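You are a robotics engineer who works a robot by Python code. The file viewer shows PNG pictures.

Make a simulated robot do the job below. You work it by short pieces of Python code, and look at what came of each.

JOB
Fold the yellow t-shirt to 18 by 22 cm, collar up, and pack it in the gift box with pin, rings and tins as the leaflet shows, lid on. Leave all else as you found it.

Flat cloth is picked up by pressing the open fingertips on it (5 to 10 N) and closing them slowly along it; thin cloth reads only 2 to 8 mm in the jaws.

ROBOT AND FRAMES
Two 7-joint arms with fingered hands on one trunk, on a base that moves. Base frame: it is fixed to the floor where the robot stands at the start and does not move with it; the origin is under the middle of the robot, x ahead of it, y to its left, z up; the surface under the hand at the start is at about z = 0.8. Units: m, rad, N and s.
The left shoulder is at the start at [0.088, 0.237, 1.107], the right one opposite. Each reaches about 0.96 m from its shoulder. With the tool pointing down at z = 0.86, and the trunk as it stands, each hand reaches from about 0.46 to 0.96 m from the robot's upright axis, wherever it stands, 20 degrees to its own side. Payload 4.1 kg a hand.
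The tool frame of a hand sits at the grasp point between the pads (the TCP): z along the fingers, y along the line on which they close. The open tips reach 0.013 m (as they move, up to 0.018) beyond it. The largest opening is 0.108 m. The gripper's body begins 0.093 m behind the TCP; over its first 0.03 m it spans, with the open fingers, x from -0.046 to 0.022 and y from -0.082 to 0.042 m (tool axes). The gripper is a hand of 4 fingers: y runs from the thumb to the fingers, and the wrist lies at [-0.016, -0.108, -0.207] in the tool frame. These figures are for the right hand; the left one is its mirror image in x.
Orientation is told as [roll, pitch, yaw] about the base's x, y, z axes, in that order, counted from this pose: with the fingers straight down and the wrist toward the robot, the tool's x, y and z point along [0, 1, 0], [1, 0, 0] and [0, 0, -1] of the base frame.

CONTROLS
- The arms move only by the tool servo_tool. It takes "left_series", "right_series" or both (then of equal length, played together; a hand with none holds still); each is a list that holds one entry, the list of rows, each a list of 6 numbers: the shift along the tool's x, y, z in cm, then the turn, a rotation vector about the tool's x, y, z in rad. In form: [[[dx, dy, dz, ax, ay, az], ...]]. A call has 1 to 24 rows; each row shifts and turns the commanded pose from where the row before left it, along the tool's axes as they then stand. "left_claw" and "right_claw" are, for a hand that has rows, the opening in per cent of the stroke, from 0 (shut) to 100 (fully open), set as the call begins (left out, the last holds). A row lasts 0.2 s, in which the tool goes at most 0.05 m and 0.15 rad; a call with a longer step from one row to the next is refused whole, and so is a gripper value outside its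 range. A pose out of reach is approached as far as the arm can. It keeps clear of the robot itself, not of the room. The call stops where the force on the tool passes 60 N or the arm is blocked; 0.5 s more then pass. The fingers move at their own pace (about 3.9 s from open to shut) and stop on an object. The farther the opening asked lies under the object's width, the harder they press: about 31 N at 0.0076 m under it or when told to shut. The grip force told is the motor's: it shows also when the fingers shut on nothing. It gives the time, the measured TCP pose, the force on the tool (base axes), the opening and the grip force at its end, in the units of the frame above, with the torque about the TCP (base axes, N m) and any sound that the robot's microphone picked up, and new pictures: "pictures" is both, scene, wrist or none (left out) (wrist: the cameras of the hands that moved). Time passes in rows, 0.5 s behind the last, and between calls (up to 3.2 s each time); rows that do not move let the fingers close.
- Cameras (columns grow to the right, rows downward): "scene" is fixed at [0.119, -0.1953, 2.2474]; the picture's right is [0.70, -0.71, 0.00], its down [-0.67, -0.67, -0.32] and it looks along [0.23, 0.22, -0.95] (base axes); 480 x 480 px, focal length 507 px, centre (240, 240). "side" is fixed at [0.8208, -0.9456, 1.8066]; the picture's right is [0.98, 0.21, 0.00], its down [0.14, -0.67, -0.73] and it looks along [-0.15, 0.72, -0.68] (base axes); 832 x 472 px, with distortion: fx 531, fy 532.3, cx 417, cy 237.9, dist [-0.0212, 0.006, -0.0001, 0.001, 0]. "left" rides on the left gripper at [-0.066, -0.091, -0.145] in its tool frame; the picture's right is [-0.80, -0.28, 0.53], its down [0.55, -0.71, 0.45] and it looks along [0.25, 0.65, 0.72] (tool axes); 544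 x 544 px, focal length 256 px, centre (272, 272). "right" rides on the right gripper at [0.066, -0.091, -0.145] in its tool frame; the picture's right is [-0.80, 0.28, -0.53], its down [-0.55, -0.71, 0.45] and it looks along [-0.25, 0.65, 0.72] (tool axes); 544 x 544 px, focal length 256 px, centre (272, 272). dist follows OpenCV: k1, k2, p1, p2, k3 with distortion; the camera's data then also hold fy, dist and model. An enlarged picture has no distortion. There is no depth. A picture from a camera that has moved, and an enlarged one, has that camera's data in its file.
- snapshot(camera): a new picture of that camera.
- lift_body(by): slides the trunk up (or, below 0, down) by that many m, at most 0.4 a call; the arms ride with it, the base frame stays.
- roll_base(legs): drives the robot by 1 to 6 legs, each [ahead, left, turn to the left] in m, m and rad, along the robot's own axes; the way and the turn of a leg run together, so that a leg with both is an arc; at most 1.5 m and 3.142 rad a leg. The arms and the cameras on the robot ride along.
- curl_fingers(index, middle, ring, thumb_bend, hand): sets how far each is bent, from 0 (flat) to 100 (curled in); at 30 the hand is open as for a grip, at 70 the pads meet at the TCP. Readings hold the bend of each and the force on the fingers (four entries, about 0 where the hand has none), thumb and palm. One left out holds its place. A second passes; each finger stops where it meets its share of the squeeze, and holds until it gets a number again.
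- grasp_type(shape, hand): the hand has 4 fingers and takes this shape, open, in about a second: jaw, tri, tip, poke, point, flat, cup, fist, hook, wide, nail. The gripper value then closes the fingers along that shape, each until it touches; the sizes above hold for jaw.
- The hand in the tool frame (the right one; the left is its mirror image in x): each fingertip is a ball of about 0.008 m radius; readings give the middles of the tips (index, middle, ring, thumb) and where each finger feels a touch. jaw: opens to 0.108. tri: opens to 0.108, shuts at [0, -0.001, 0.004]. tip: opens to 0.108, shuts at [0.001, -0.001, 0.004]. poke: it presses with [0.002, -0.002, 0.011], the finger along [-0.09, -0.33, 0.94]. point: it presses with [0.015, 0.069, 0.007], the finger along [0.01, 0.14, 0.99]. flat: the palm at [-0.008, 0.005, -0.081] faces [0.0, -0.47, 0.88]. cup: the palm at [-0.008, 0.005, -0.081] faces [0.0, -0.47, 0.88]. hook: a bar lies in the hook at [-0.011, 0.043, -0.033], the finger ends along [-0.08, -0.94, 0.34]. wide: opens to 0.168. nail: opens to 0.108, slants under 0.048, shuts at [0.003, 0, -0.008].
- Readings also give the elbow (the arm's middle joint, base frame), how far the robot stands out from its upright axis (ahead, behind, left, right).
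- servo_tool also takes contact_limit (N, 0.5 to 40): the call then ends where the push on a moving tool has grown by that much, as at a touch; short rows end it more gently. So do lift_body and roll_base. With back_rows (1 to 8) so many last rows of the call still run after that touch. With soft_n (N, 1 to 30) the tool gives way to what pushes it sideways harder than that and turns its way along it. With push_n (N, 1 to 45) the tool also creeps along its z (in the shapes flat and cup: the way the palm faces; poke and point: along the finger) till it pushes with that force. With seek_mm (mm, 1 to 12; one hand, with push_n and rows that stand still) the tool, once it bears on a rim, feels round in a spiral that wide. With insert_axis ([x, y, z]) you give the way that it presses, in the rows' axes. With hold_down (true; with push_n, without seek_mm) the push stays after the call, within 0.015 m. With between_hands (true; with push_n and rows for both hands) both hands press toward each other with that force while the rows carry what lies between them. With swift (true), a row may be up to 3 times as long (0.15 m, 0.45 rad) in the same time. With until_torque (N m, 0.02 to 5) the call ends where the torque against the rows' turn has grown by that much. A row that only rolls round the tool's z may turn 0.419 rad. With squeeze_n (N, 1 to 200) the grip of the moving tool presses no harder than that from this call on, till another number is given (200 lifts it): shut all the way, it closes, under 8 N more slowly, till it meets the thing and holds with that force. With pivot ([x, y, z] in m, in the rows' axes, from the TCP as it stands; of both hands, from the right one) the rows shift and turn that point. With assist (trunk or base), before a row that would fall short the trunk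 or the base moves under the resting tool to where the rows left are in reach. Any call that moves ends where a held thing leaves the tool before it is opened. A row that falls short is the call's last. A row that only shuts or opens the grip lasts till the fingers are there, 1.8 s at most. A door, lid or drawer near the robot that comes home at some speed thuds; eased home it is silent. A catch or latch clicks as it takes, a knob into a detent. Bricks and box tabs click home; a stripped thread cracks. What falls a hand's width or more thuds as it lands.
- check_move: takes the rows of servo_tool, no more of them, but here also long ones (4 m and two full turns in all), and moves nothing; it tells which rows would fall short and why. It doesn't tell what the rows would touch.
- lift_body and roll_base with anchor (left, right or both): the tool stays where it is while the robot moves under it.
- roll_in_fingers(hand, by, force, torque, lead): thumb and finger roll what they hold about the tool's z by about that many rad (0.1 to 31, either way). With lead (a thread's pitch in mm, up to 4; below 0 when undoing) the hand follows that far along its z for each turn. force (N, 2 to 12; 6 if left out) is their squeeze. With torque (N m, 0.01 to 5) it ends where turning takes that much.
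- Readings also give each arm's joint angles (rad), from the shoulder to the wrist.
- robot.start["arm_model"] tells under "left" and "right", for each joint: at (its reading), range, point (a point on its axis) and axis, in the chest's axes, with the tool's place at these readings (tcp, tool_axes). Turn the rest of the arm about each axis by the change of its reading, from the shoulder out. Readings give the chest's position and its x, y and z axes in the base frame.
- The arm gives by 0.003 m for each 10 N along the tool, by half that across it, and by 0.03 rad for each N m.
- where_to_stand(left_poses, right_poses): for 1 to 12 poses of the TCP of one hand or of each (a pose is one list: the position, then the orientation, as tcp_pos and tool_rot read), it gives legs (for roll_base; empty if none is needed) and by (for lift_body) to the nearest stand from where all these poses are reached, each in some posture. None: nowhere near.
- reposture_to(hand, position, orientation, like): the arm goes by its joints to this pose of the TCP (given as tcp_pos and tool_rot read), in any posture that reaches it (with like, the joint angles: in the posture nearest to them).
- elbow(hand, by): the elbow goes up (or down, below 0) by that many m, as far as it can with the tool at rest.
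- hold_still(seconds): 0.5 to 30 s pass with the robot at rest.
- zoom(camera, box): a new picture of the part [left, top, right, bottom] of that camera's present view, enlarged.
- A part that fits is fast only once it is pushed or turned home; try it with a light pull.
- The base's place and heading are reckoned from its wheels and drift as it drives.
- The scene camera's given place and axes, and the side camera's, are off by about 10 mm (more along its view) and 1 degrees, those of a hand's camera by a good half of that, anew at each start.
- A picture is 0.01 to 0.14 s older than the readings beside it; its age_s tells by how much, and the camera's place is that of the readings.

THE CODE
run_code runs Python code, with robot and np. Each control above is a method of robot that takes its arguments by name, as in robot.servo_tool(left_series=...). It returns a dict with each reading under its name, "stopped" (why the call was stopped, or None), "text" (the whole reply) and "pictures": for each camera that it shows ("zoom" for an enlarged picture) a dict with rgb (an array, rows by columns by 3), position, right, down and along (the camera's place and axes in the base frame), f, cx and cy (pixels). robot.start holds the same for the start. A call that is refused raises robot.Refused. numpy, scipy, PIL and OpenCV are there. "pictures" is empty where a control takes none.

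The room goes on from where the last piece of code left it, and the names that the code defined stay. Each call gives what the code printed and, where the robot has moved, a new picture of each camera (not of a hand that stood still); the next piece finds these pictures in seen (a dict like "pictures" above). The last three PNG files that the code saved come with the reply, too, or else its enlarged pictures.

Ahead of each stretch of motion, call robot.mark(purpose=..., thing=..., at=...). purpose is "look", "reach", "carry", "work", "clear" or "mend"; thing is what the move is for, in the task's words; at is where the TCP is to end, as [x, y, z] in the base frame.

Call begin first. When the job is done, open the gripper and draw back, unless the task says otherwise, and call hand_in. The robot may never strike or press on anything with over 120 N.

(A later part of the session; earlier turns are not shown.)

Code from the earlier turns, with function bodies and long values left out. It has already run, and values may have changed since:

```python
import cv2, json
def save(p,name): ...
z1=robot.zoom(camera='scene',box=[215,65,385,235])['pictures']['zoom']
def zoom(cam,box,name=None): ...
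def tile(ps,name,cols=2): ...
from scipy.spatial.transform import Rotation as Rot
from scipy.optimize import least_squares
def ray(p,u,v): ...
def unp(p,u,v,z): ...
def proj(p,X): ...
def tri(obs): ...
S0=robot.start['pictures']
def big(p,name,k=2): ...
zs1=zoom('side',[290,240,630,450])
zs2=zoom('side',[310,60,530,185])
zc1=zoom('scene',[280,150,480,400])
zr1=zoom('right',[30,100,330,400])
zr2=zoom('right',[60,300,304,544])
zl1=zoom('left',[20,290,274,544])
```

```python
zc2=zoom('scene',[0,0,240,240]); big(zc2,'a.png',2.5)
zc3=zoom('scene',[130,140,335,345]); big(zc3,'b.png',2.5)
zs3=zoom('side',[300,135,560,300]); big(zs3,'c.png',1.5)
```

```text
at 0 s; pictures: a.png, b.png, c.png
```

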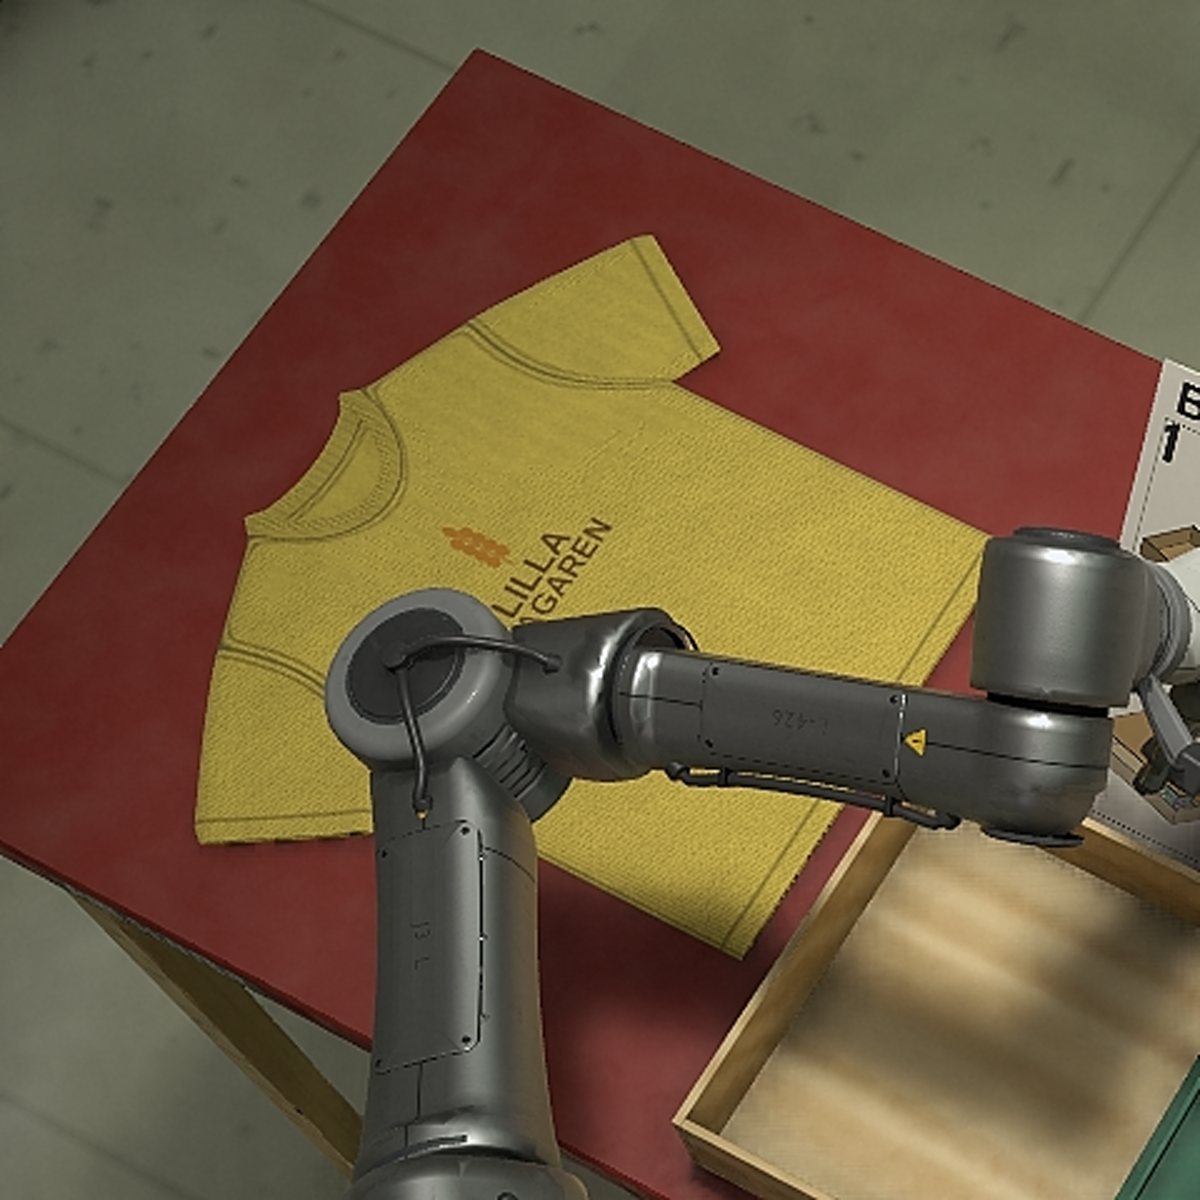

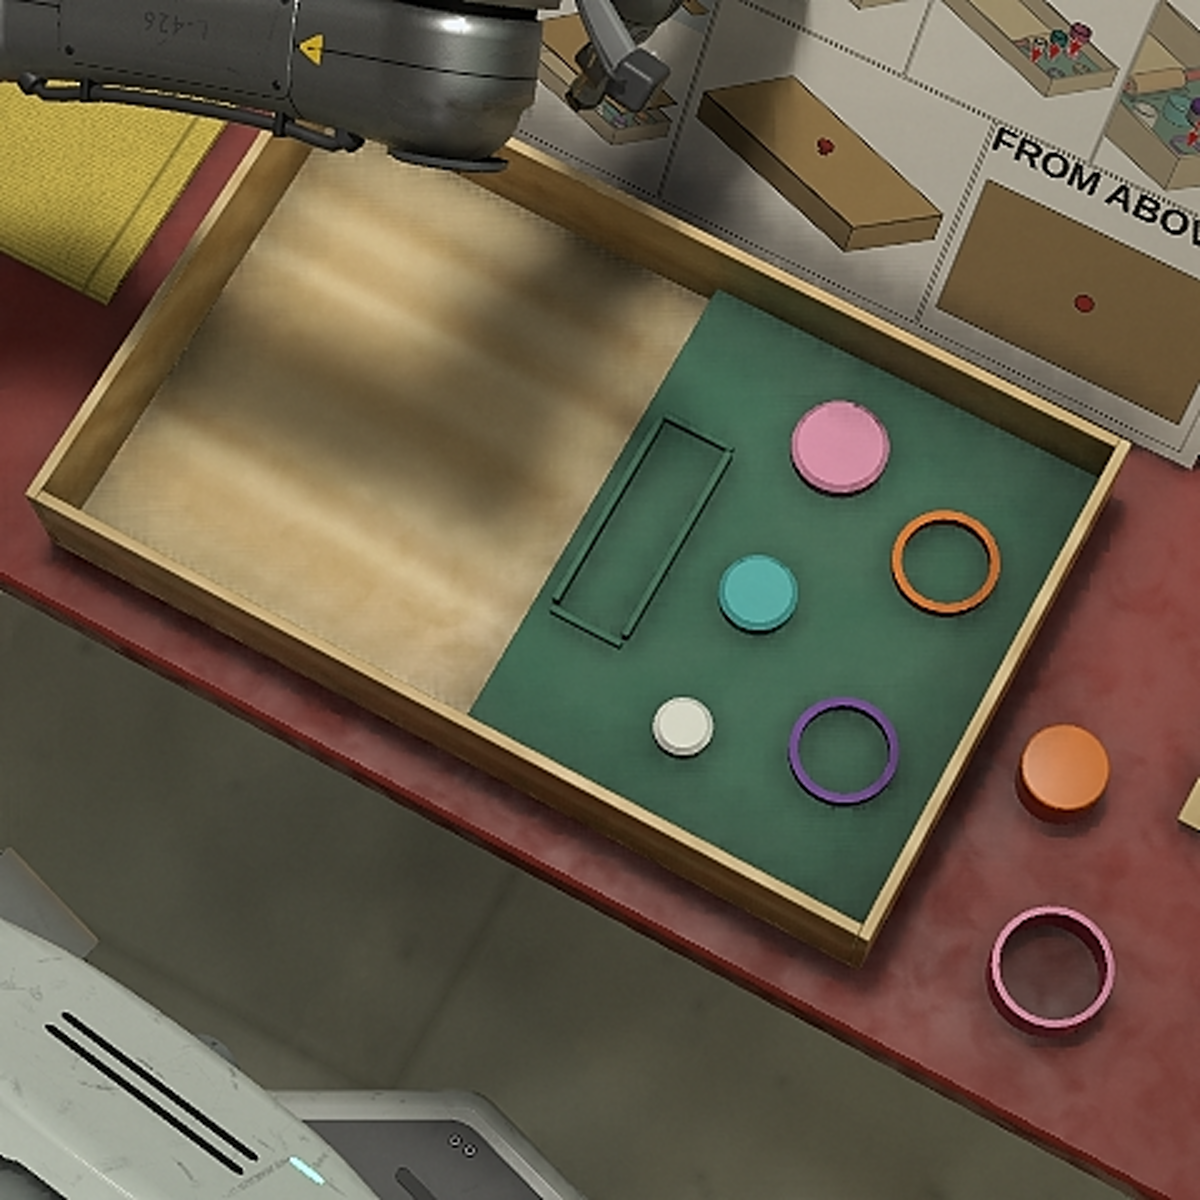

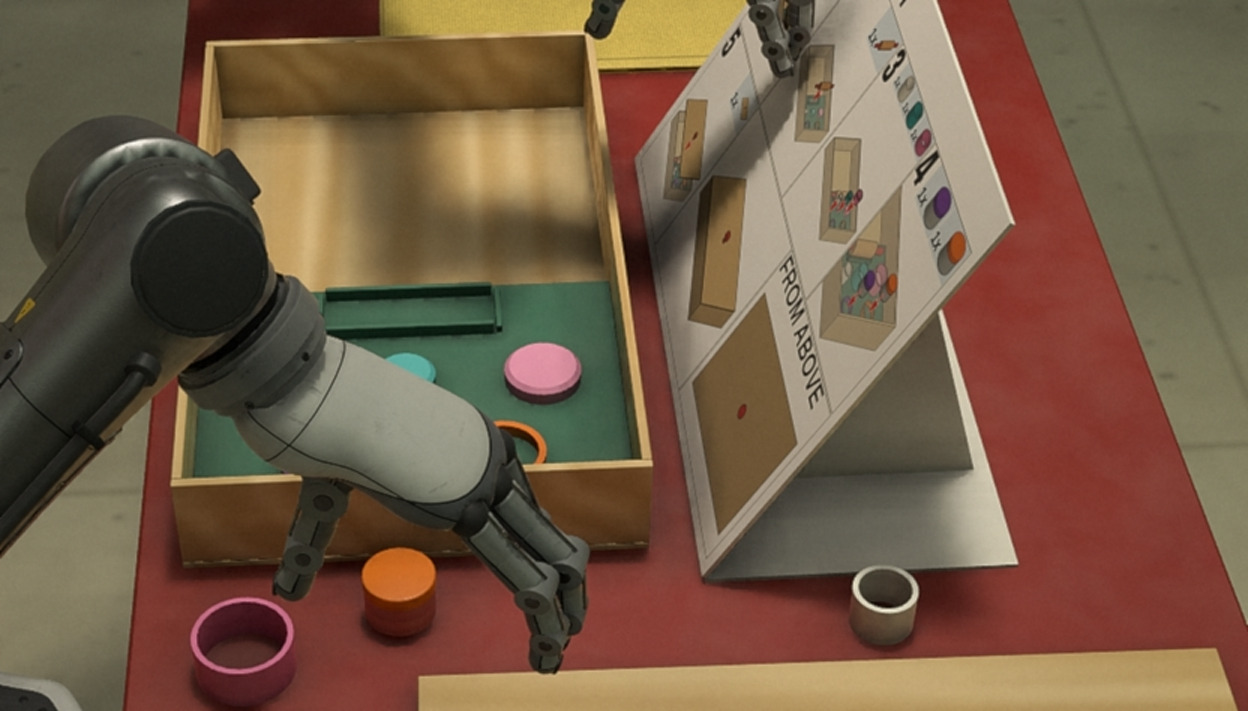

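```python
R0=np.array([[0,1,0],[1,0,0],[0,0,-1.]])
def rotm(rpy): return Rot.from_euler('xyz',rpy).as_matrix()@R0
def rpy_of(R): return Rot.from_matrix(R@R0.T).as_euler('xyz')
def tips(r,h): return np.array(r[h+'_tcp_pos'])+np.array(r[h+'_fingertips'])@rotm(r[h+'_tool_rot']).T
# obs: name, cam, pic, u, v (scale)
OB=[]
def ob(cam,p,k,d):
    for n,(u,v) in d.items(): OB.append((n,cam,p,u/k,v/k))
ob('side',zs1,1.5,dict(lidA=(361,176),lidB=(987,153),lidC=(1102,491),lidD=(365,523),knob=(707,297),wr=(726,105),tr=(166,419),pt=(265,559),ot=(346,94),pr=(224,143),tNR=(88,662),tFR=(1186,595),leafBR=(587,99),leafFoot=(831,88)))
ob('scene',zc1,2,dict(lidA=(389,497),lidB=(640,17),lidD=(738,684),knob=(695,321),wr=(501,173),tr=(585,787),leafBR=(398,268)))
ob('right',zr1,2,dict(lidA=(66,930),lidB=(504,112),lidC=(911,344),knob=(674,496),wr=(295,257),tFR=(974,366),leafBR=(74,426),leafFoot=(277,139)))
ob('right',zr2,2,dict(tr=(691,924),pt=(1035,629),tNR=(1077,1036)))
ob('scene',zc3,2.5,dict(bNL=(27,494),bNR=(867,938),bFR=(1130,443),ot=(1066,767),pr=(1053,967),pinkpeg=(841,444),hemN=(108,304)))
ob('side',zs3,1.5,dict(bNL=(206,42),bFL=(594,33),bNR=(171,486),bFR=(653,466),pinkpeg=(542,365),leafTR=(1012,223),leafBL=(636,160)))
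ob('side',zs2,1.5,dict(tFL=(1058,89),slN1=(217,243),slN2=(299,310),armN=(356,300),slF2=(932,293),leafTL=(1008,202)))
ob('scene',zc2,2.5,dict(tFL=(477,47),slN1=(198,843),slF1=(653,235),slF2=(720,349),armF=(675,381),leafTL=(1165,359),colN=(245,518),colF=(340,394),hemN=(742,960)))
ob('scene',z1,1,dict(leafTR=(452,201)))
ob('left',zl1,2,dict(slF1=(158,856),slF2=(287,865),armF=(263,998)))
tl=tips(robot.start,'left'); tr_=tips(robot.start,'right')
for cam,p,k,X in [('side',zs2,1.5,tl),('side',zs3,1.5,tr_),('right',zr1,2,tr_),('right',zr2,2,tr_)]:
    print(cam,proj(p,X)*k)
```

```text
side [[888.1419 539.8663]
 [893.8364 519.7865]
 [900.8357 491.8344]
 [649.6115 491.1911]]
side [[561.4885 622.2216]
 [554.8126 655.3719]
 [546.0422 677.4001]
 [296.8969 605.1868]]
right [[ 916.7792  582.4345]
 [ 985.5866  625.9057]
 [1047.5493  657.907 ]
 [ 805.5751 1171.905 ]]
right [[ 993.5759 -175.6642]
 [1078.1834 -122.2108]
 [1154.3744  -82.8611]
 [ 856.8362  549.1653]]
at 0 s; pictures: none, as the robot has not moved
```

```python
FIX={'Lth':tl[3],'Lix':tl[0],'Rth':tr_[3],'Rri':tr_[2],'Rix':tr_[0],'Rmi':tr_[1]}
ob('side',zs2,1.5,dict(Lth=(646,463),Lix=(889,513)))
ob('side',zs3,1.5,dict(Rth=(291,584),Rri=(545,657)))
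ob('right',zr1,2,dict(Rix=(908,573),Rmi=(970,613),Rri=(1036,645)))
def corr(p,d):
    # d: 3 position (camera axes), 3 rotation (camera axes)
    C=np.stack([p['right'],p['down'],p['along']],1).astype(float)
    U,_,Vt=np.linalg.svd(C); C=U@Vt
    C2=C@Rot.from_rotvec(d[3:]).as_matrix()
    q=dict(p); q['position']=np.array(p['position'])+C@d[:3]; q['right'],q['down'],q['along']=C2.T
    return q
cams=['scene','side','right','left']
names=sorted({o[0] for o in OB if o[0] not in FIX})
init={}
for n in names:
    os_=[(o[2],o[3],o[4]) for o in OB if o[0]==n]
    init[n]=tri(os_)[0] if len({o[1] for o in OB if o[0]==n})>1 else unp(*os_[0],0.8)
planes={'table':(['tNR','tFR','tFL'],0),'shirt':(['slN1','slN2','armN','slF1','slF2','armF','colN','colF','hemN'],0.003),'lf':(['leafFoot'],0.003)}
same=[['lidA','lidB','lidC','lidD'],['bNL','bNR','bFR','bFL'],['leafTL','leafTR'],['leafBL','leafBR']]
def res(x):
    D={c:x[6*i:6*i+6] for i,c in enumerate(cams)}; zt=x[24]
    P={n:x[25+3*i:28+3*i] for i,n in enumerate(names)}; P.update(FIX)
    r=[]
    for n,c,p,u,v in OB:
        q=corr(p,D[c]); dist=np.linalg.norm(P[n]-q['position'])
        e=(proj(q,P[n])[0]-[u,v])/p['f']*dist
        r+=list(e/(0.0015 if n in FIX else 0.0008))
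    for c in cams:
        s=1 if c in('scene','side') else 0.55
        r+=list(D[c][:3]/(np.array([.006,.006,.012])*s))+list(D[c][3:]/(0.011*s))
    for k,(ns,h) in planes.items(): r+=[(P[n][2]-zt-h)/0.001 for n in ns]
    for g in same: r+=[(P[n][2]-P[g[0]][2])/0.0005 for n in g[1:]]
    return np.array(r)
x0=np.concatenate([np.zeros(24),[0.8]]+[init[n] for n in names])
sol=least_squares(res,x0,loss='soft_l1',x_scale=0.01)
x=sol.x; CD={c:x[6*i:6*i+6] for i,c in enumerate(cams)}; ZT=x[24]
P={n:x[25+3*i:28+3*i] for i,n in enumerate(names)}
print(CD,ZT,sol.cost)
r=res(x)
for i,o in enumerate(OB):
    if np.abs(r[2*i:2*i+2]).max()>1.5: print(o[:2],r[2*i:2*i+2])
for n in names: print(n,P[n])
```

```text
{'scene': array([-0.0017,  0.0013,  0.0215,  0.0004, -0.0018, -0.0028]), 'side': array([-0.0037, -0.0009,  0.0021, -0.0097,  0.0042, -0.0066]), 'right': array([ 0.0007, -0.    , -0.002 , -0.0126,  0.0089, -0.0086]), 'left': array([-0.0003, -0.0001,  0.0121,  0.0004,  0.0004, -0.0026])} 0.7985887146059798 18.14309162975845
('tNR', 'side') [2.0841 0.0881]
('knob', 'right') [ 0.0663 -1.5196]
armF [0.622  0.8029 0.802 ]
armN [0.2985 0.7083 0.8016]
bFL [0.539  0.4561 0.8691]
bFR [0.6661 0.016  0.8689]
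bNL [0.2661 0.3801 0.8691]
bNR [ 0.3956 -0.0623  0.869 ]
colF [0.4594 0.9534 0.8016]
colN [0.3552 0.9226 0.8016]
hemN [0.3738 0.4579 0.8016]
knob [ 0.818  -0.1974  0.8348]
leafBL [0.5834 0.3995 0.8019]
leafBR [ 0.7052 -0.0051  0.8019]
leafFoot [0.8882 0.0492 0.8019]
leafTL [0.7274 0.4408 1.0647]
leafTR [0.8479 0.0382 1.0646]
lidA [ 0.5593 -0.1235  0.8103]
lidB [ 1.0048 -0.001   0.8102]
lidC [ 1.0787 -0.2733  0.8104]
lidD [ 0.6335 -0.3949  0.8103]
ot [ 0.5327 -0.0689  0.8336]
pinkpeg [0.5753 0.1231 0.838 ]
pr [ 0.4571 -0.1302  0.8275]
pt [ 0.5856 -0.442   0.8311]
slF1 [0.6911 0.9023 0.8016]
slF2 [0.6611 0.8007 0.8017]
slN1 [0.1883 0.758  0.8015]
slN2 [0.2662 0.688  0.8016]
tFL [0.7102 1.1128 0.7984]
tFR [ 1.1289 -0.3272  0.7983]
tNR [ 0.4979 -0.5104  0.7985]
tr [ 0.4939 -0.3612  0.8275]
wr [ 0.8106 -0.0131  0.8291]
at 0 s; pictures: none, as the robot has not moved
```

```python
d=P['tFL']-P['tFR']; TH=np.arctan2(d[1],d[0])-np.pi/2
d2=P['tFR']-P['tNR']; print(TH,np.arctan2(d2[1],d2[0]))
TO=P['tNR'].copy(); TO[2]=0
RT=Rot.from_euler('z',TH).as_matrix()
def w2t(X): return (np.asarray(X)-TO)@RT
def t2w(X): return np.asarray(X)@RT.T+TO
for n in names: print(n,w2t(P[n]))
print('robot',w2t([0,0,0]),'L',w2t(robot.start['left_tcp_pos']),'R',w2t(robot.start['right_tcp_pos']))
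def C(p,cam): return corr(p,CD[cam])
def top(p,u0,u1,v0,v1,z=0.802,ppm=1500,grid=0.05):
    # picture: up = +u (away from the robot's side), left = +v
    W=int((v1-v0)*ppm);H=int((u1-u0)*ppm)
    vv,uu=np.meshgrid(v1-(np.arange(W)+.5)/ppm,u1-(np.arange(H)+.5)/ppm)
    X=t2w(np.stack([uu.ravel(),vv.ravel(),np.full(uu.size,z)],1))
    q=proj(p,X).reshape(H,W,2).astype(np.float32)-0.5
    im=cv2.remap(np.ascontiguousarray(p['rgb']),q[...,0],q[...,1],cv2.INTER_CUBIC)
    if grid:
        o=im.copy()
        for u in np.arange(np.ceil(u0/grid)*grid,u1,grid):
            y=int((u1-u)*ppm); cv2.line(o,(0,y),(W,y),(255,255,255),1); cv2.putText(im,'%.2f'%u,(2,y-2),0,0.45,(0,255,255),1);cv2.putText(o,'%.2f'%u,(2,y-2),0,0.45,(0,255,255),1)
        for v in np.arange(np.ceil(v0/grid)*grid,v1,grid):
            x_=int((v1-v)*ppm); cv2.line(o,(x_,0),(x_,H),(255,255,255),1); cv2.putText(im,'%.2f'%v,(x_+2,12),0,0.45,(0,255,255),1);cv2.putText(o,'%.2f'%v,(x_+2,12),0,0.45,(0,255,255),1)
        im=cv2.addWeighted(im,0.7,o,0.3,0)
    return im
save(top(C(zc2,'scene'),-0.03,0.69,0.8,1.55),'a.png')
save(top(C(S0['scene'],'scene'),-0.9,1.0,-0.3,2.2,z=0.8,ppm=500,grid=0.1),'b.png')
big(zoom('side',[60,0,700,365]),'c.png',1.5)
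```

```text
0.2828939647780555 0.2825202443992329
armF [0.4858 1.2264 0.802 ]
armN [0.1487 1.2259 0.8016]
bFL [0.3092 0.9166 0.8691]
bFR [0.3085 0.4585 0.8689]
bNL [0.026  0.9198 0.8691]
bNR [0.0268 0.4588 0.869 ]
colF [0.3716 1.4163 0.8016]
colN [0.2629 1.4158 0.8016]
hemN [0.1511 0.9644 0.8016]
knob [0.3947 0.2112 0.8348]
leafBL [0.336  0.8499 0.8019]
leafBR [0.3401 0.4273 0.8019]
leafFoot [0.531  0.4284 0.8019]
leafTL [0.4859 0.8493 1.0647]
leafTR [0.4892 0.4291 1.0646]
lidA [0.1669 0.3543 0.8103]
lidB [0.6289 0.3477 0.8102]
lidC [0.6239 0.0656 0.8104]
lidD [0.1624 0.073  0.8103]
ot [0.1566 0.4143 0.8336]
pinkpeg [0.2512 0.5867 0.838 ]
pr [0.0669 0.3764 0.8275]
pt [0.1033 0.0411 0.8311]
slF1 [0.5798 1.3026 0.8016]
slF2 [0.5227 1.2134 0.8017]
slN1 [0.0567 1.3044 0.8015]
slN2 [0.112  1.2155 0.8016]
tFL [0.657  1.4994 0.7984]
tFR [ 0.657  -0.0002  0.7983]
tNR [0.     0.     0.7985]
tr [0.0378 0.1444 0.8275]
wr [0.4391 0.3903 0.8291]
robot [-0.3357  0.6291  0.    ] L [0.355  0.7307 0.9826] R [0.1747 0.2118 1.035 ]
at 0 s; pictures: a.png, b.png, c.png
```

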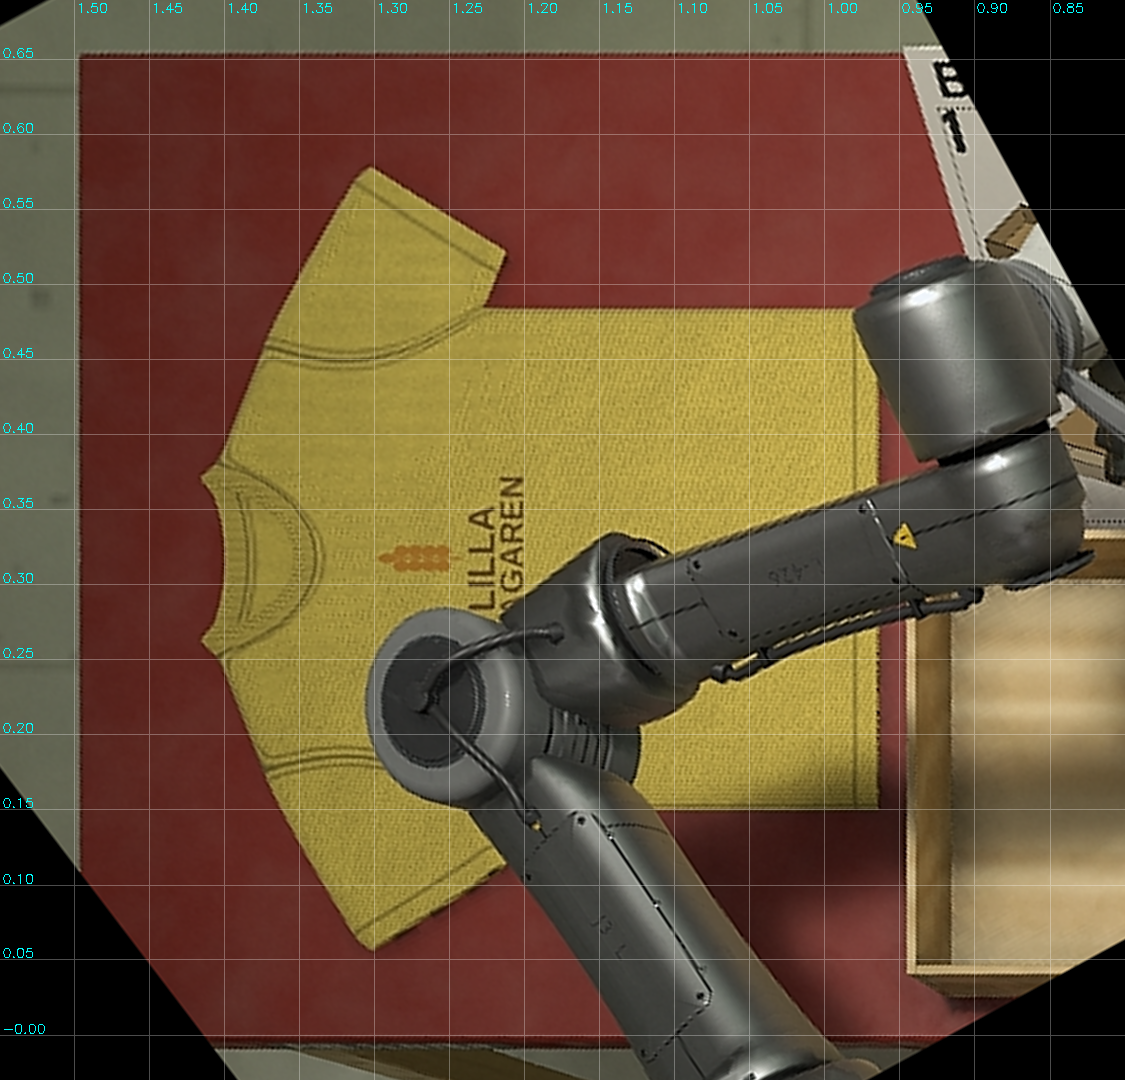

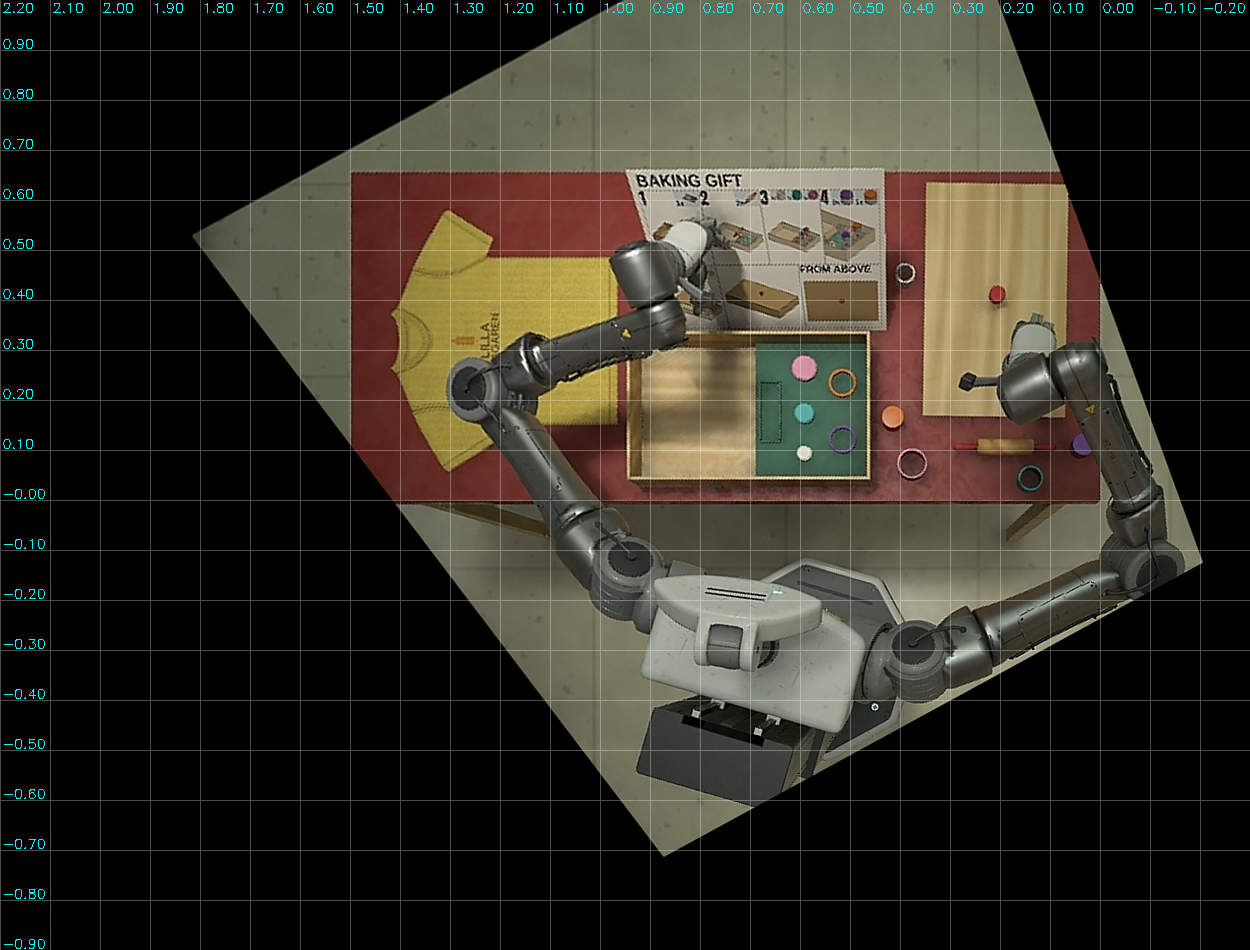

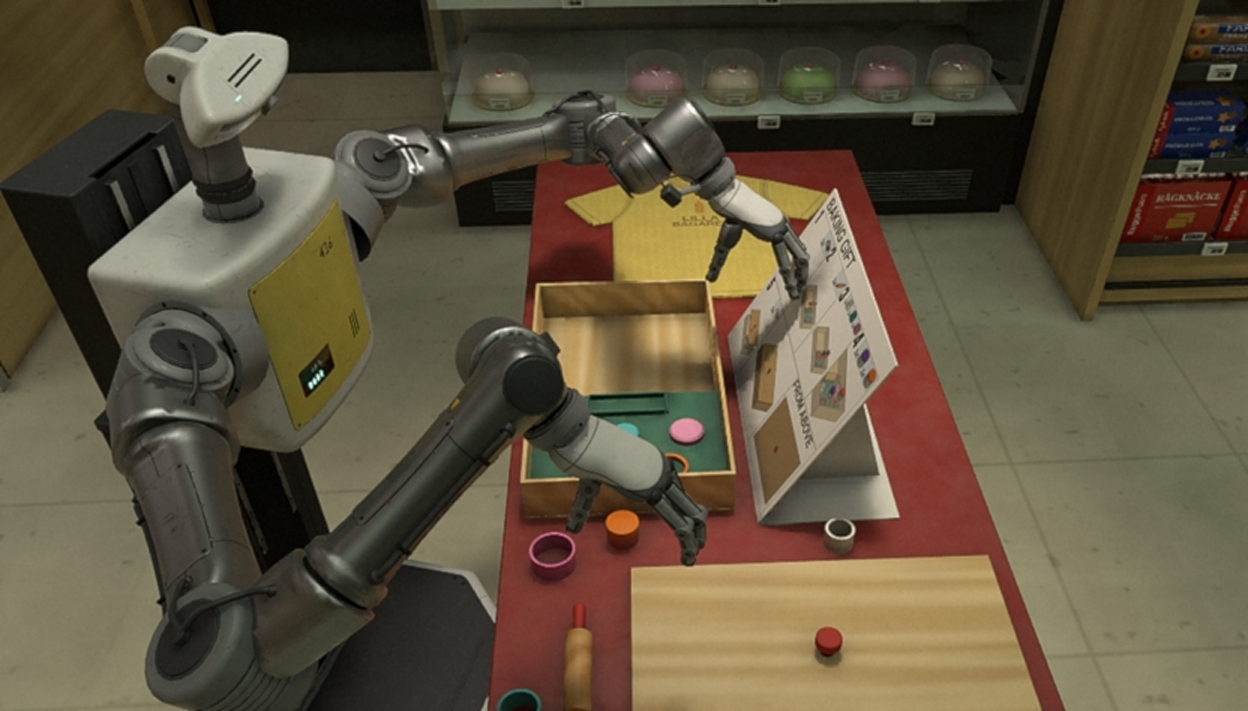

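```python
zz=C(zoom('side',[60,0,700,365]),'side')
for n,(u,v) in dict(cabL=(460,226),cabR=(1010,210),shelf=(1087,321),shelf2=(1248,302),wallL=(5,385),wallL2=(130,190),backw=(300,75)).items(): print(n,w2t(unp(zz,u/1.5,v/1.5,0)))
sd=C(S0['side'],'side')
for n,(u,v) in dict(wall=(55,200),wall0=(0,197),baseF=(305,425),base2=(250,447),base3=(180,432)).items(): print(n,w2t(unp(sd,u,v,0)))
save(top(sd,-1.3,1.6,-0.2,3.0,z=0.0,ppm=400,grid=0.2),'a.png')
AM=robot.start['arm_model']
def fk_chest(h,q):
    m=AM[h]; R=np.eye(3); t=np.zeros(3); pts=[]; axs=[]
    for i in range(7):
        a=np.array(m['axis'][i]); a=a/np.linalg.norm(a); p=np.array(m['point'][i])
        pts.append(R@p+t); axs.append(R@a)
        Ri=Rot.from_rotvec(a*(q[i]-m['at'][i])).as_matrix()
        t=R@(p-Ri@p)+t; R=R@Ri
    return R@np.array(m['tcp'])+t, R@np.array(m['tool_axes']).T, np.array(pts), np.array(axs)
def chest(r): return np.array(r['chest position']),np.array(r['chest axes']).T
for h in('left','right'):
    p,R,pts,ax=fk_chest(h,robot.start[h+'_joint angles']); c,A=chest(robot.start)
    print(c+A@p,rpy_of(A@R)); print(c+pts@A.T)
print(robot.check_move(left_series=[[[0,-5,-10,0,0,0]]])['text'])
```

```text
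cabL [-0.3944  2.609   0.    ]
cabR [1.5048 2.6109 0.    ]
shelf [1.5463 1.9474 0.    ]
shelf2 [2.0818 2.0169 0.    ]
wallL [-1.5637  1.8253  0.    ]
wallL2 [-1.5822  2.921   0.    ]
backw [-1.1938  3.8906 -0.    ]
wall [-1.5892  1.8073  0.    ]
wall0 [-1.9001  1.852   0.    ]
baseF [-0.1416  0.4423  0.    ]
base2 [-0.3273  0.3715  0.    ]
base3 [-0.5863  0.4421  0.    ]
[0.6305 0.2906 0.9852] [ 0.0021 -0.0032 -0.0011]
[[0.07   0.1657 1.0986]
 [0.0876 0.2367 1.1072]
 [0.1468 0.3339 1.0918]
 [0.3115 0.5458 1.0641]
 [0.3836 0.4682 1.0947]
 [0.5216 0.3065 1.1919]
 [0.5548 0.3066 1.148 ]]
[ 0.6022 -0.2584  1.038 ] [-0.0006 -0.0041 -0.0002]
[[ 0.07   -0.1656  1.0986]
 [ 0.0894 -0.2357  1.1101]
 [ 0.1563 -0.3289  1.1036]
 [ 0.335  -0.5311  1.1047]
 [ 0.4136 -0.4774  1.1602]
 [ 0.4931 -0.2744  1.2446]
 [ 0.5264 -0.2745  1.2008]]
every row is in reach
left fingertips at the last pose, as now bent (base frame): [[0.645, 0.281, 1.08], [0.645, 0.3, 1.08], [0.646, 0.318, 1.084], [0.523, 0.297, 1.081]]
at 0 s; pictures: scene, side, a.png
```

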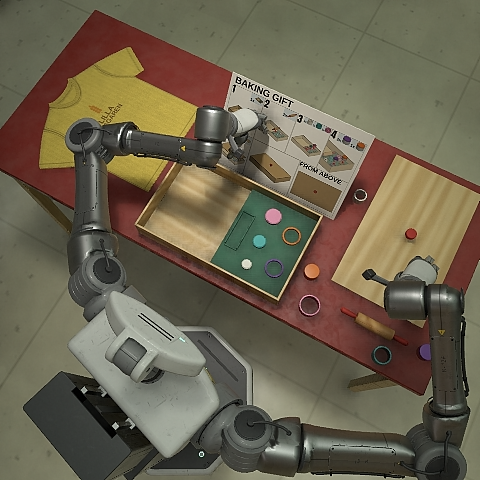

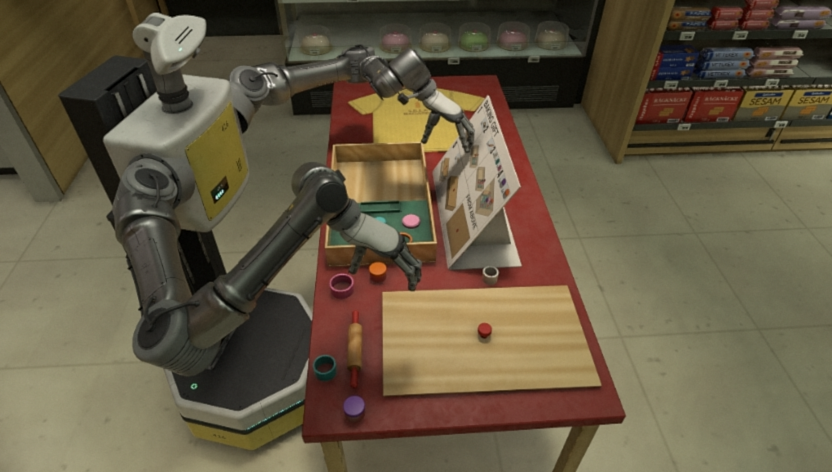

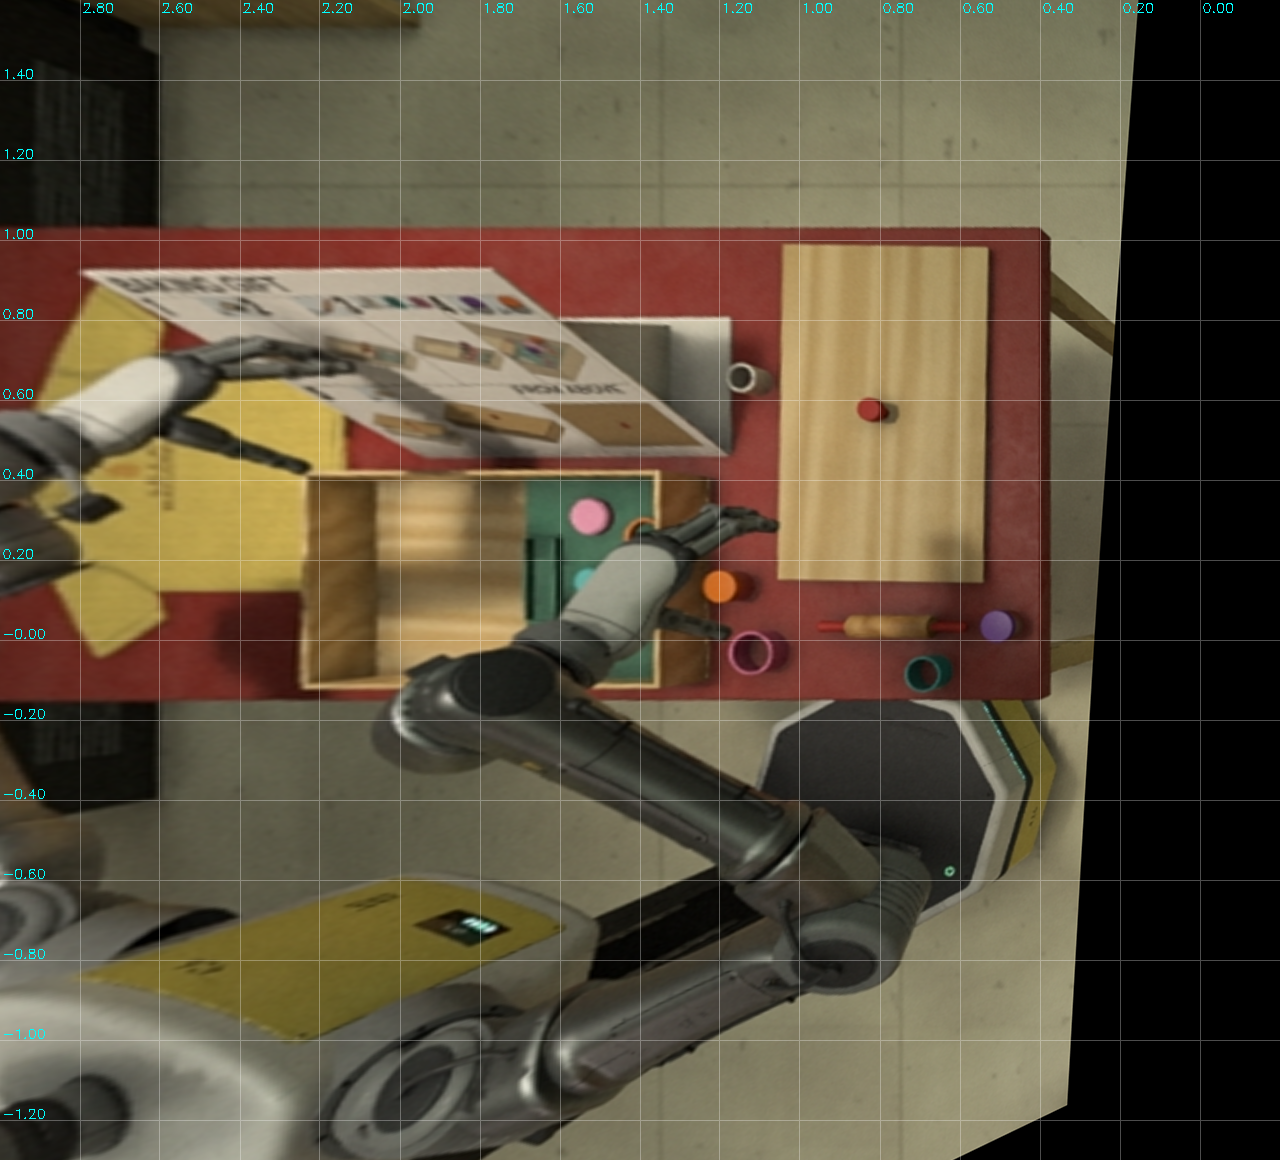

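```python
from scipy.spatial.transform import Slerp
from scipy.interpolate import CubicSpline, PchipInterpolator
ST={'r':robot.start}
REG=np.zeros(4)   # odometry correction: told = Rz(a)*(true-pivot)+pivot+(dx,dy,dz)
REGP=np.zeros(3)
def T2B(X):
    W=t2w(X); return (W-REGP)@Rot.from_euler('z',REG[3]).as_matrix().T+REGP+REG[:3]
def B2T(X):
    W=(np.asarray(X)-REGP-REG[:3])@Rot.from_euler('z',REG[3]).as_matrix()+REGP; return w2t(W)
def ori(yaw=0,pitch=0,roll=0):
    # in table axes; pitch>0: fingers point ahead (wrist lower)
    return rotm([roll,-pitch,yaw+TH+REG[3]])
def pose(h):
    r=ST['r']; return np.array(r[h+'_tcp_pos']),rotm(r[h+'_tool_rot'])
def show(r=None,hs=('left','right')):
    r=r or ST['r']
    print('t',r['time_s'],'stopped',r['stopped'],{k:r[k] for k in r if 'sound' in k})
    for h in hs:
        e=np.array(r[h+'_tool_rot'])-[0,0,TH+REG[3]]
        print(' ',h,'T',B2T(r[h+'_tcp_pos']),'rpy',e.round(3),'F',r[h+'_ft_force'],'open',r[h+'_opening'],'grip',r[h+'_grip_force'],'ff',r[h+'_finger forces'])
def do(f,**k):
    r=f(**k); ST['r']={**ST['r'],**r}; return r
def rows_from(p0,R0_,ps,Rs):
    rows=[];p,R=p0,R0_
    for q,Q in zip(ps,Rs):
        rows.append([float(a) for a in list(R.T@(q-p)*100)+list(Rot.from_matrix(R.T@Q).as_rotvec())]); p,R=q,Q
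    return rows
def ease(n,a=0.25,b=0.25):
    t=(np.arange(400)+.5)/400; w=np.minimum(1,np.minimum(t/max(a,1e-6),(1-t)/max(b,1e-6))); w=0.15+0.85*w
    s=np.concatenate([[0],np.cumsum(w)]); s/=s[-1]
    return np.interp(np.arange(1,n+1)/n,np.linspace(0,1,401),s)
def curve(p0,Ra,wps):
    Ps=np.array([p0]+[w[0] for w in wps]); Rs=[Ra]
    for w in wps: Rs.append(w[1] if w[1] is not None else Rs[-1])
    return Ps,Rot.from_matrix(np.array(Rs))
def plan(paths,vmax=0.04,wmax=0.12,n=None,a=0.25,b=0.25,start=None):
    # paths: hand -> [(base pos, R or None),...]; same count for both hands
    cs={h:curve(*((start or {}).get(h) or pose(h)),w) for h,w in paths.items()}
    seg=np.max([np.maximum(np.linalg.norm(np.diff(Ps,axis=0),axis=1)/vmax,(Rs[:-1].inv()*Rs[1:]).magnitude()/wmax) for Ps,Rs in cs.values()],0)+1e-4
    k=np.concatenate([[0],np.cumsum(seg)]); m=n or max(1,int(np.ceil(k[-1]*1.15)))
    while True:
        s=np.clip(ease(m,a,b)*k[-1],0,k[-1]); out={}; tr={}
        for h,(Ps,Rs) in cs.items():
            ps=PchipInterpolator(k,Ps)(s); RR=Slerp(k,Rs)(s).as_matrix()
            out[h]=rows_from(Ps[0],Rs[0].as_matrix(),ps,RR); tr[h]=(ps,RR)
        A=np.concatenate(list(out.values()))
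        if np.linalg.norm(A[:,:3],axis=1).max()<=4.9 and np.linalg.norm(A[:,3:],axis=1).max()<=0.147: return out,tr
        m+=1
def check(rows):
    n=len(next(iter(rows.values())))
    if n>24:
        print('rows',n,'(only the first 24 checked)')
    print(robot.check_move(**{h+'_series':[r[:24]] for h,r in rows.items()})['text'].split('\n')[0:3])
def run(rows,claw=None,still=0,**kw):
    rows={h:r+[[0]*6]*still for h,r in rows.items()}
    n=len(next(iter(rows.values())))
    for i in range(0,n,24):
        a={h+'_series':[r[i:i+24]] for h,r in rows.items()}
        if claw is not None:
            for h in rows:
                c=claw.get(h) if isinstance(claw,dict) else claw
                if c is not None: a[h+'_claw']=c
        r=do(robot.servo_tool,**a,**kw)
        if r['stopped']: break
    return r
def ik(h,p,R,q0,c=None,A=None,it=60,qref=None):
    if c is None: c,A=chest(ST['r'])
    pc=A.T@(p-c); Rc=A.T@R; q=np.array(q0,float); rg=np.array(AM[h]['range'])
    for _ in range(it):
        t,Rt,pts,ax=fk_chest(h,q)
        U,_,Vt=np.linalg.svd(Rt); Rt=U@Vt
        e=np.concatenate([pc-t,0.3*Rot.from_matrix(Rc@Rt.T).as_rotvec()])
        if np.linalg.norm(e)<3e-4: break
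        J=np.concatenate([np.cross(ax,t-pts).T,0.3*ax.T])
        w=np.clip(np.minimum(q-rg[:,0],rg[:,1]-q)/0.3,0.02,1)
        dq=w*(J.T@np.linalg.solve((J*w)@J.T+1e-4*np.eye(6),e))
        q=np.clip(q+dq*min(1,0.3/np.abs(dq).max()),rg[:,0]+.01,rg[:,1]-.01)
    return q,np.linalg.norm(e),c+pts@A.T
def stand(u,v,yaw,z=1.098):
    return T2B([u,v,z]),Rot.from_euler('z',yaw+TH+REG[3]).as_matrix()
def sim(h,wps,q0,c,A,step=0.03):
    q=np.array(q0); t,Rt,_,_=fk_chest(h,q); U,_,Vt=np.linalg.svd(Rt); p,R=c+A@t,A@U@Vt
    for X,Q in wps:
        n=int(max(np.linalg.norm(X-p)/step,Rot.from_matrix(R.T@Q).magnitude()/0.1))+1
        sl=Slerp([0,1],Rot.from_matrix([R,Q])); em=0
        for s in np.arange(1,n+1)/n:
            q,e,pts=ik(h,p+(X-p)*s,sl(s).as_matrix(),q,c,A); em=max(em,e)
        p,R=X,Q
        print(h,B2T(X).round(3),'err %.4f'%em,q.round(2),'elb',B2T(pts[3]).round(2),'wr',B2T(pts[5]).round(2))
    return q
for zc in (1.098,1.2):
  c,A=stand(-0.30,1.2,0,zc)
  for h,v in(('left',1.367),('right',0.986)):
    sim(h,[(T2B([0.4075,v,0.81]),ori()),(T2B([0.45,v+.03,1.18]),ori(0,0.2)),(T2B([0.56,v+.03,1.17]),ori(0,0.2)),(T2B([0.22,v+.03,0.815]),ori(0,0.35)),(T2B([0.55 if h=='left' else 0.45,v-0.03 if h=='left' else v+.03,0.81]),ori())],robot.start[h+'_joint angles'],c,A)
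```

```text
left [0.407 1.367 0.81 ] err 0.0000 [ 0.91  0.75 -0.95  1.81  0.61 -1.38  1.12] elb [0.08 1.63 0.96] wr [0.3  1.38 1.02]
left [0.45  1.397 1.18 ] err 0.0000 [ 1.44  0.86 -0.72  1.67  0.94 -1.63  0.91] elb [0.12 1.62 1.15] wr [0.3  1.41 1.36]
left [0.56  1.397 1.17 ] err 0.0000 [ 1.56  0.68 -0.82  1.14  0.91 -1.39  0.68] elb [0.15 1.54 1.17] wr [0.41 1.41 1.35]
left [0.22  1.397 0.815] err 0.0000 [ 0.48  0.96 -1.04  2.46 -0.1  -1.5   1.39] elb [-0.06  1.72  0.9 ] wr [0.05 1.41 0.97]
left [0.55  1.337 0.81 ] err 0.0001 [ 1.17  0.49 -1.03  1.11  0.74 -1.12  0.88] elb [0.14 1.52 1.  ] wr [0.44 1.35 1.02]
right [0.408 0.986 0.81 ] err 0.0000 [ 0.92  0.85 -0.71  1.54 -2.34  1.28 -2.42] elb [0.07 0.73 0.99] wr [0.3  0.97 1.02]
right [0.45  1.016 1.18 ] err 0.0000 [ 1.5   0.85 -0.58  1.32 -2.21  1.59 -2.58] elb [0.12 0.79 1.18] wr [0.3  1.   1.36]
right [0.56  1.016 1.17 ] err 0.0001 [ 1.61  0.66 -0.6   0.77 -2.28  1.35 -2.84] elb [0.15 0.87 1.2 ] wr [0.41 1.   1.35]
right [0.22  1.016 0.815] err 0.0001 [ 0.67  1.03 -0.78  2.43 -2.85  1.52 -1.87] elb [-0.02  0.67  0.96] wr [0.05 1.   0.97]
right [0.45  1.016 0.81 ] err 0.0000 [ 1.01  0.74 -0.74  1.36 -2.36  1.25 -2.47] elb [0.1  0.78 0.99] wr [0.34 1.   1.02]
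left [0.407 1.367 0.81 ] err 0.0000 [ 0.79  0.67 -1.01  1.66  0.45 -1.22  1.12] elb [0.05 1.62 1.01] wr [0.3  1.38 1.02]
left [0.45  1.397 1.18 ] err 0.0000 [ 1.25  0.87 -0.75  1.8   0.82 -1.54  0.99] elb [0.11 1.64 1.19] wr [0.3  1.41 1.36]
left [0.56  1.397 1.17 ] err 0.0000 [ 1.37  0.7  -0.83  1.29  0.81 -1.32  0.78] elb [0.15 1.57 1.21] wr [0.41 1.41 1.35]
left [0.22  1.397 0.815] err 0.0000 [ 0.31  0.87 -1.07  2.23 -0.32 -1.28  1.42] elb [-0.11  1.71  0.95] wr [0.05 1.41 0.97]
left [0.55  1.337 0.81 ] err 0.0001 [ 1.08  0.39 -1.08  0.91  0.67 -0.93  0.88] elb [0.13 1.49 1.06] wr [0.44 1.35 1.02]
right [0.408 0.986 0.81 ] err 0.0000 [ 0.81  0.78 -0.76  1.44 -2.46  1.12 -2.42] elb [0.05 0.75 1.04] wr [0.3  0.97 1.02]
right [0.45  1.016 1.18 ] err 0.0000 [ 1.31  0.86 -0.6   1.48 -2.27  1.5  -2.48] elb [0.12 0.77 1.21] wr [0.3  1.   1.36]
right [0.56  1.016 1.17 ] err 0.0000 [ 1.42  0.68 -0.62  0.96 -2.32  1.28 -2.73] elb [0.15 0.84 1.23] wr [0.41 1.   1.35]
right [0.22  1.016 0.815] err 0.0170 [ 1.81  0.32 -2.56  2.23 -2.85  1.44 -0.19] elb [0.16 1.   1.29] wr [0.04 1.01 0.97]
right [0.45  1.016 0.81 ] err 0.0142 [ 1.76  0.5  -2.56  1.17 -1.62  0.21 -1.76] elb [0.16 0.93 1.29] wr [0.34 1.   1.02]
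at 0 s; pictures: none, as the robot has not moved
```

```python
for zc in (1.098,1.16):
  c,A=stand(-0.335,1.2,0,zc); print(zc)
  for h,v in(('left',1.367),('right',0.986)):
    sim(h,[(T2B([0.4075,v,0.81]),ori()),(T2B([0.40,v+.03,1.18]),ori(0,0.2)),(T2B([0.57,v+.03,1.17]),ori(0,0.3)),(T2B([0.245,v+.03,0.815]),ori(0,0.3)),(T2B([0.55 if h=='left' else 0.46,v-0.03 if h=='left' else v+.03,0.81]),ori())],robot.start[h+'_joint angles'],c,A)
def tp(u,v,z,yaw=0,pitch=0): return [float(a) for a in list(T2B([u,v,z]))+list(rpy_of(ori(yaw,pitch)))]
print(robot.where_to_stand(left_poses=[tp(.4075,1.367,.81),tp(.57,1.4,1.17,0,.3),tp(.245,1.4,.815,0,.3),tp(.55,1.34,.81)],right_poses=[tp(.4075,.986,.81),tp(.57,1.016,1.17,0,.3),tp(.245,1.016,.815,0,.3),tp(.46,1.016,.81)])['text'])
```

```text
1.098
left [0.407 1.367 0.81 ] err 0.0000 [ 0.96  0.71 -0.95  1.67  0.63 -1.33  1.06] elb [0.06 1.62 0.96] wr [0.3  1.38 1.02]
left [0.4   1.397 1.18 ] err 0.0000 [ 1.43  0.88 -0.7   1.73  0.95 -1.66  0.94] elb [0.08 1.63 1.15] wr [0.25 1.41 1.36]
left [0.57  1.397 1.17 ] err 0.0001 [ 1.58  0.62 -0.84  0.96  0.85 -1.22  0.63] elb [0.12 1.52 1.17] wr [0.41 1.41 1.34]
left [0.245 1.397 0.815] err 0.0001 [ 0.57  0.93 -0.96  2.31  0.08 -1.43  1.33] elb [-0.07  1.71  0.91] wr [0.08 1.41 0.98]
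left [0.55  1.337 0.81 ] err 0.0003 [ 1.25  0.39 -1.02  0.82  0.81 -1.02  0.75] elb [0.12 1.47 1.01] wr [0.44 1.35 1.02]
right [0.408 0.986 0.81 ] err 0.0000 [ 0.97  0.8  -0.71  1.4  -2.34  1.24 -2.5 ] elb [0.05 0.75 0.99] wr [0.3  0.97 1.02]
right [0.4   1.016 1.18 ] err 0.0000 [ 1.49  0.87 -0.57  1.38 -2.19  1.62 -2.55] elb [0.08 0.78 1.18] wr [0.25 1.   1.36]
right [0.57  1.016 1.17 ] err 0.0001 [ 1.64  0.6  -0.59  0.59 -2.32  1.16 -2.91] elb [0.12 0.89 1.2 ] wr [0.41 1.   1.34]
right [0.245 1.016 0.815] err 0.0001 [ 0.72  0.98 -0.74  2.21 -2.74  1.42 -1.99] elb [-0.03  0.68  0.96] wr [0.08 1.   0.98]
right [0.46  1.016 0.81 ] err 0.0000 [ 1.08  0.67 -0.76  1.14 -2.34  1.17 -2.57] elb [0.08 0.8  1.  ] wr [0.35 1.   1.02]
1.16
left [0.407 1.367 0.81 ] err 0.0000 [ 0.89  0.66 -0.99  1.59  0.54 -1.23  1.07] elb [0.04 1.61 0.99] wr [0.3  1.38 1.02]
left [0.4   1.397 1.18 ] err 0.0000 [ 1.31  0.89 -0.72  1.81  0.88 -1.61  0.99] elb [0.08 1.64 1.17] wr [0.25 1.41 1.36]
left [0.57  1.397 1.17 ] err 0.0000 [ 1.46  0.64 -0.85  1.08  0.78 -1.18  0.7 ] elb [0.12 1.54 1.19] wr [0.41 1.41 1.34]
left [0.245 1.397 0.815] err 0.0000 [ 0.47  0.87 -1.    2.19 -0.06 -1.31  1.34] elb [-0.09  1.7   0.94] wr [0.08 1.41 0.98]
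left [0.55  1.337 0.81 ] err 0.0001 [ 1.21  0.31 -1.06  0.67  0.8  -0.89  0.72] elb [0.11 1.45 1.05] wr [0.44 1.35 1.02]
right [0.408 0.986 0.81 ] err 0.0000 [ 0.9   0.76 -0.74  1.34 -2.4   1.14 -2.5 ] elb [0.04 0.76 1.02] wr [0.3  0.97 1.02]
right [0.4   1.016 1.18 ] err 0.0000 [ 1.37  0.88 -0.58  1.48 -2.23  1.56 -2.49] elb [0.08 0.77 1.2 ] wr [0.25 1.   1.36]
right [0.57  1.016 1.17 ] err 0.0001 [ 1.51  0.62 -0.6   0.74 -2.35  1.13 -2.83] elb [0.12 0.87 1.22] wr [0.41 1.   1.34]
right [0.245 1.016 0.815] err 0.0013 [ 0.93  1.04 -1.18  2.16 -2.85  1.29 -1.66] elb [-0.    0.69  1.07] wr [0.08 1.   0.98]
right [0.46  1.016 0.81 ] err 0.0000 [ 1.18  0.71 -1.16  1.05 -2.15  0.91 -2.43] elb [0.09 0.81 1.09] wr [0.35 1.   1.02]
legs: [[0.15, 0.3, 0.0], [0.0, 0.0, 0.262]]
by: 0.1
at 0 s; pictures: scene, side
```

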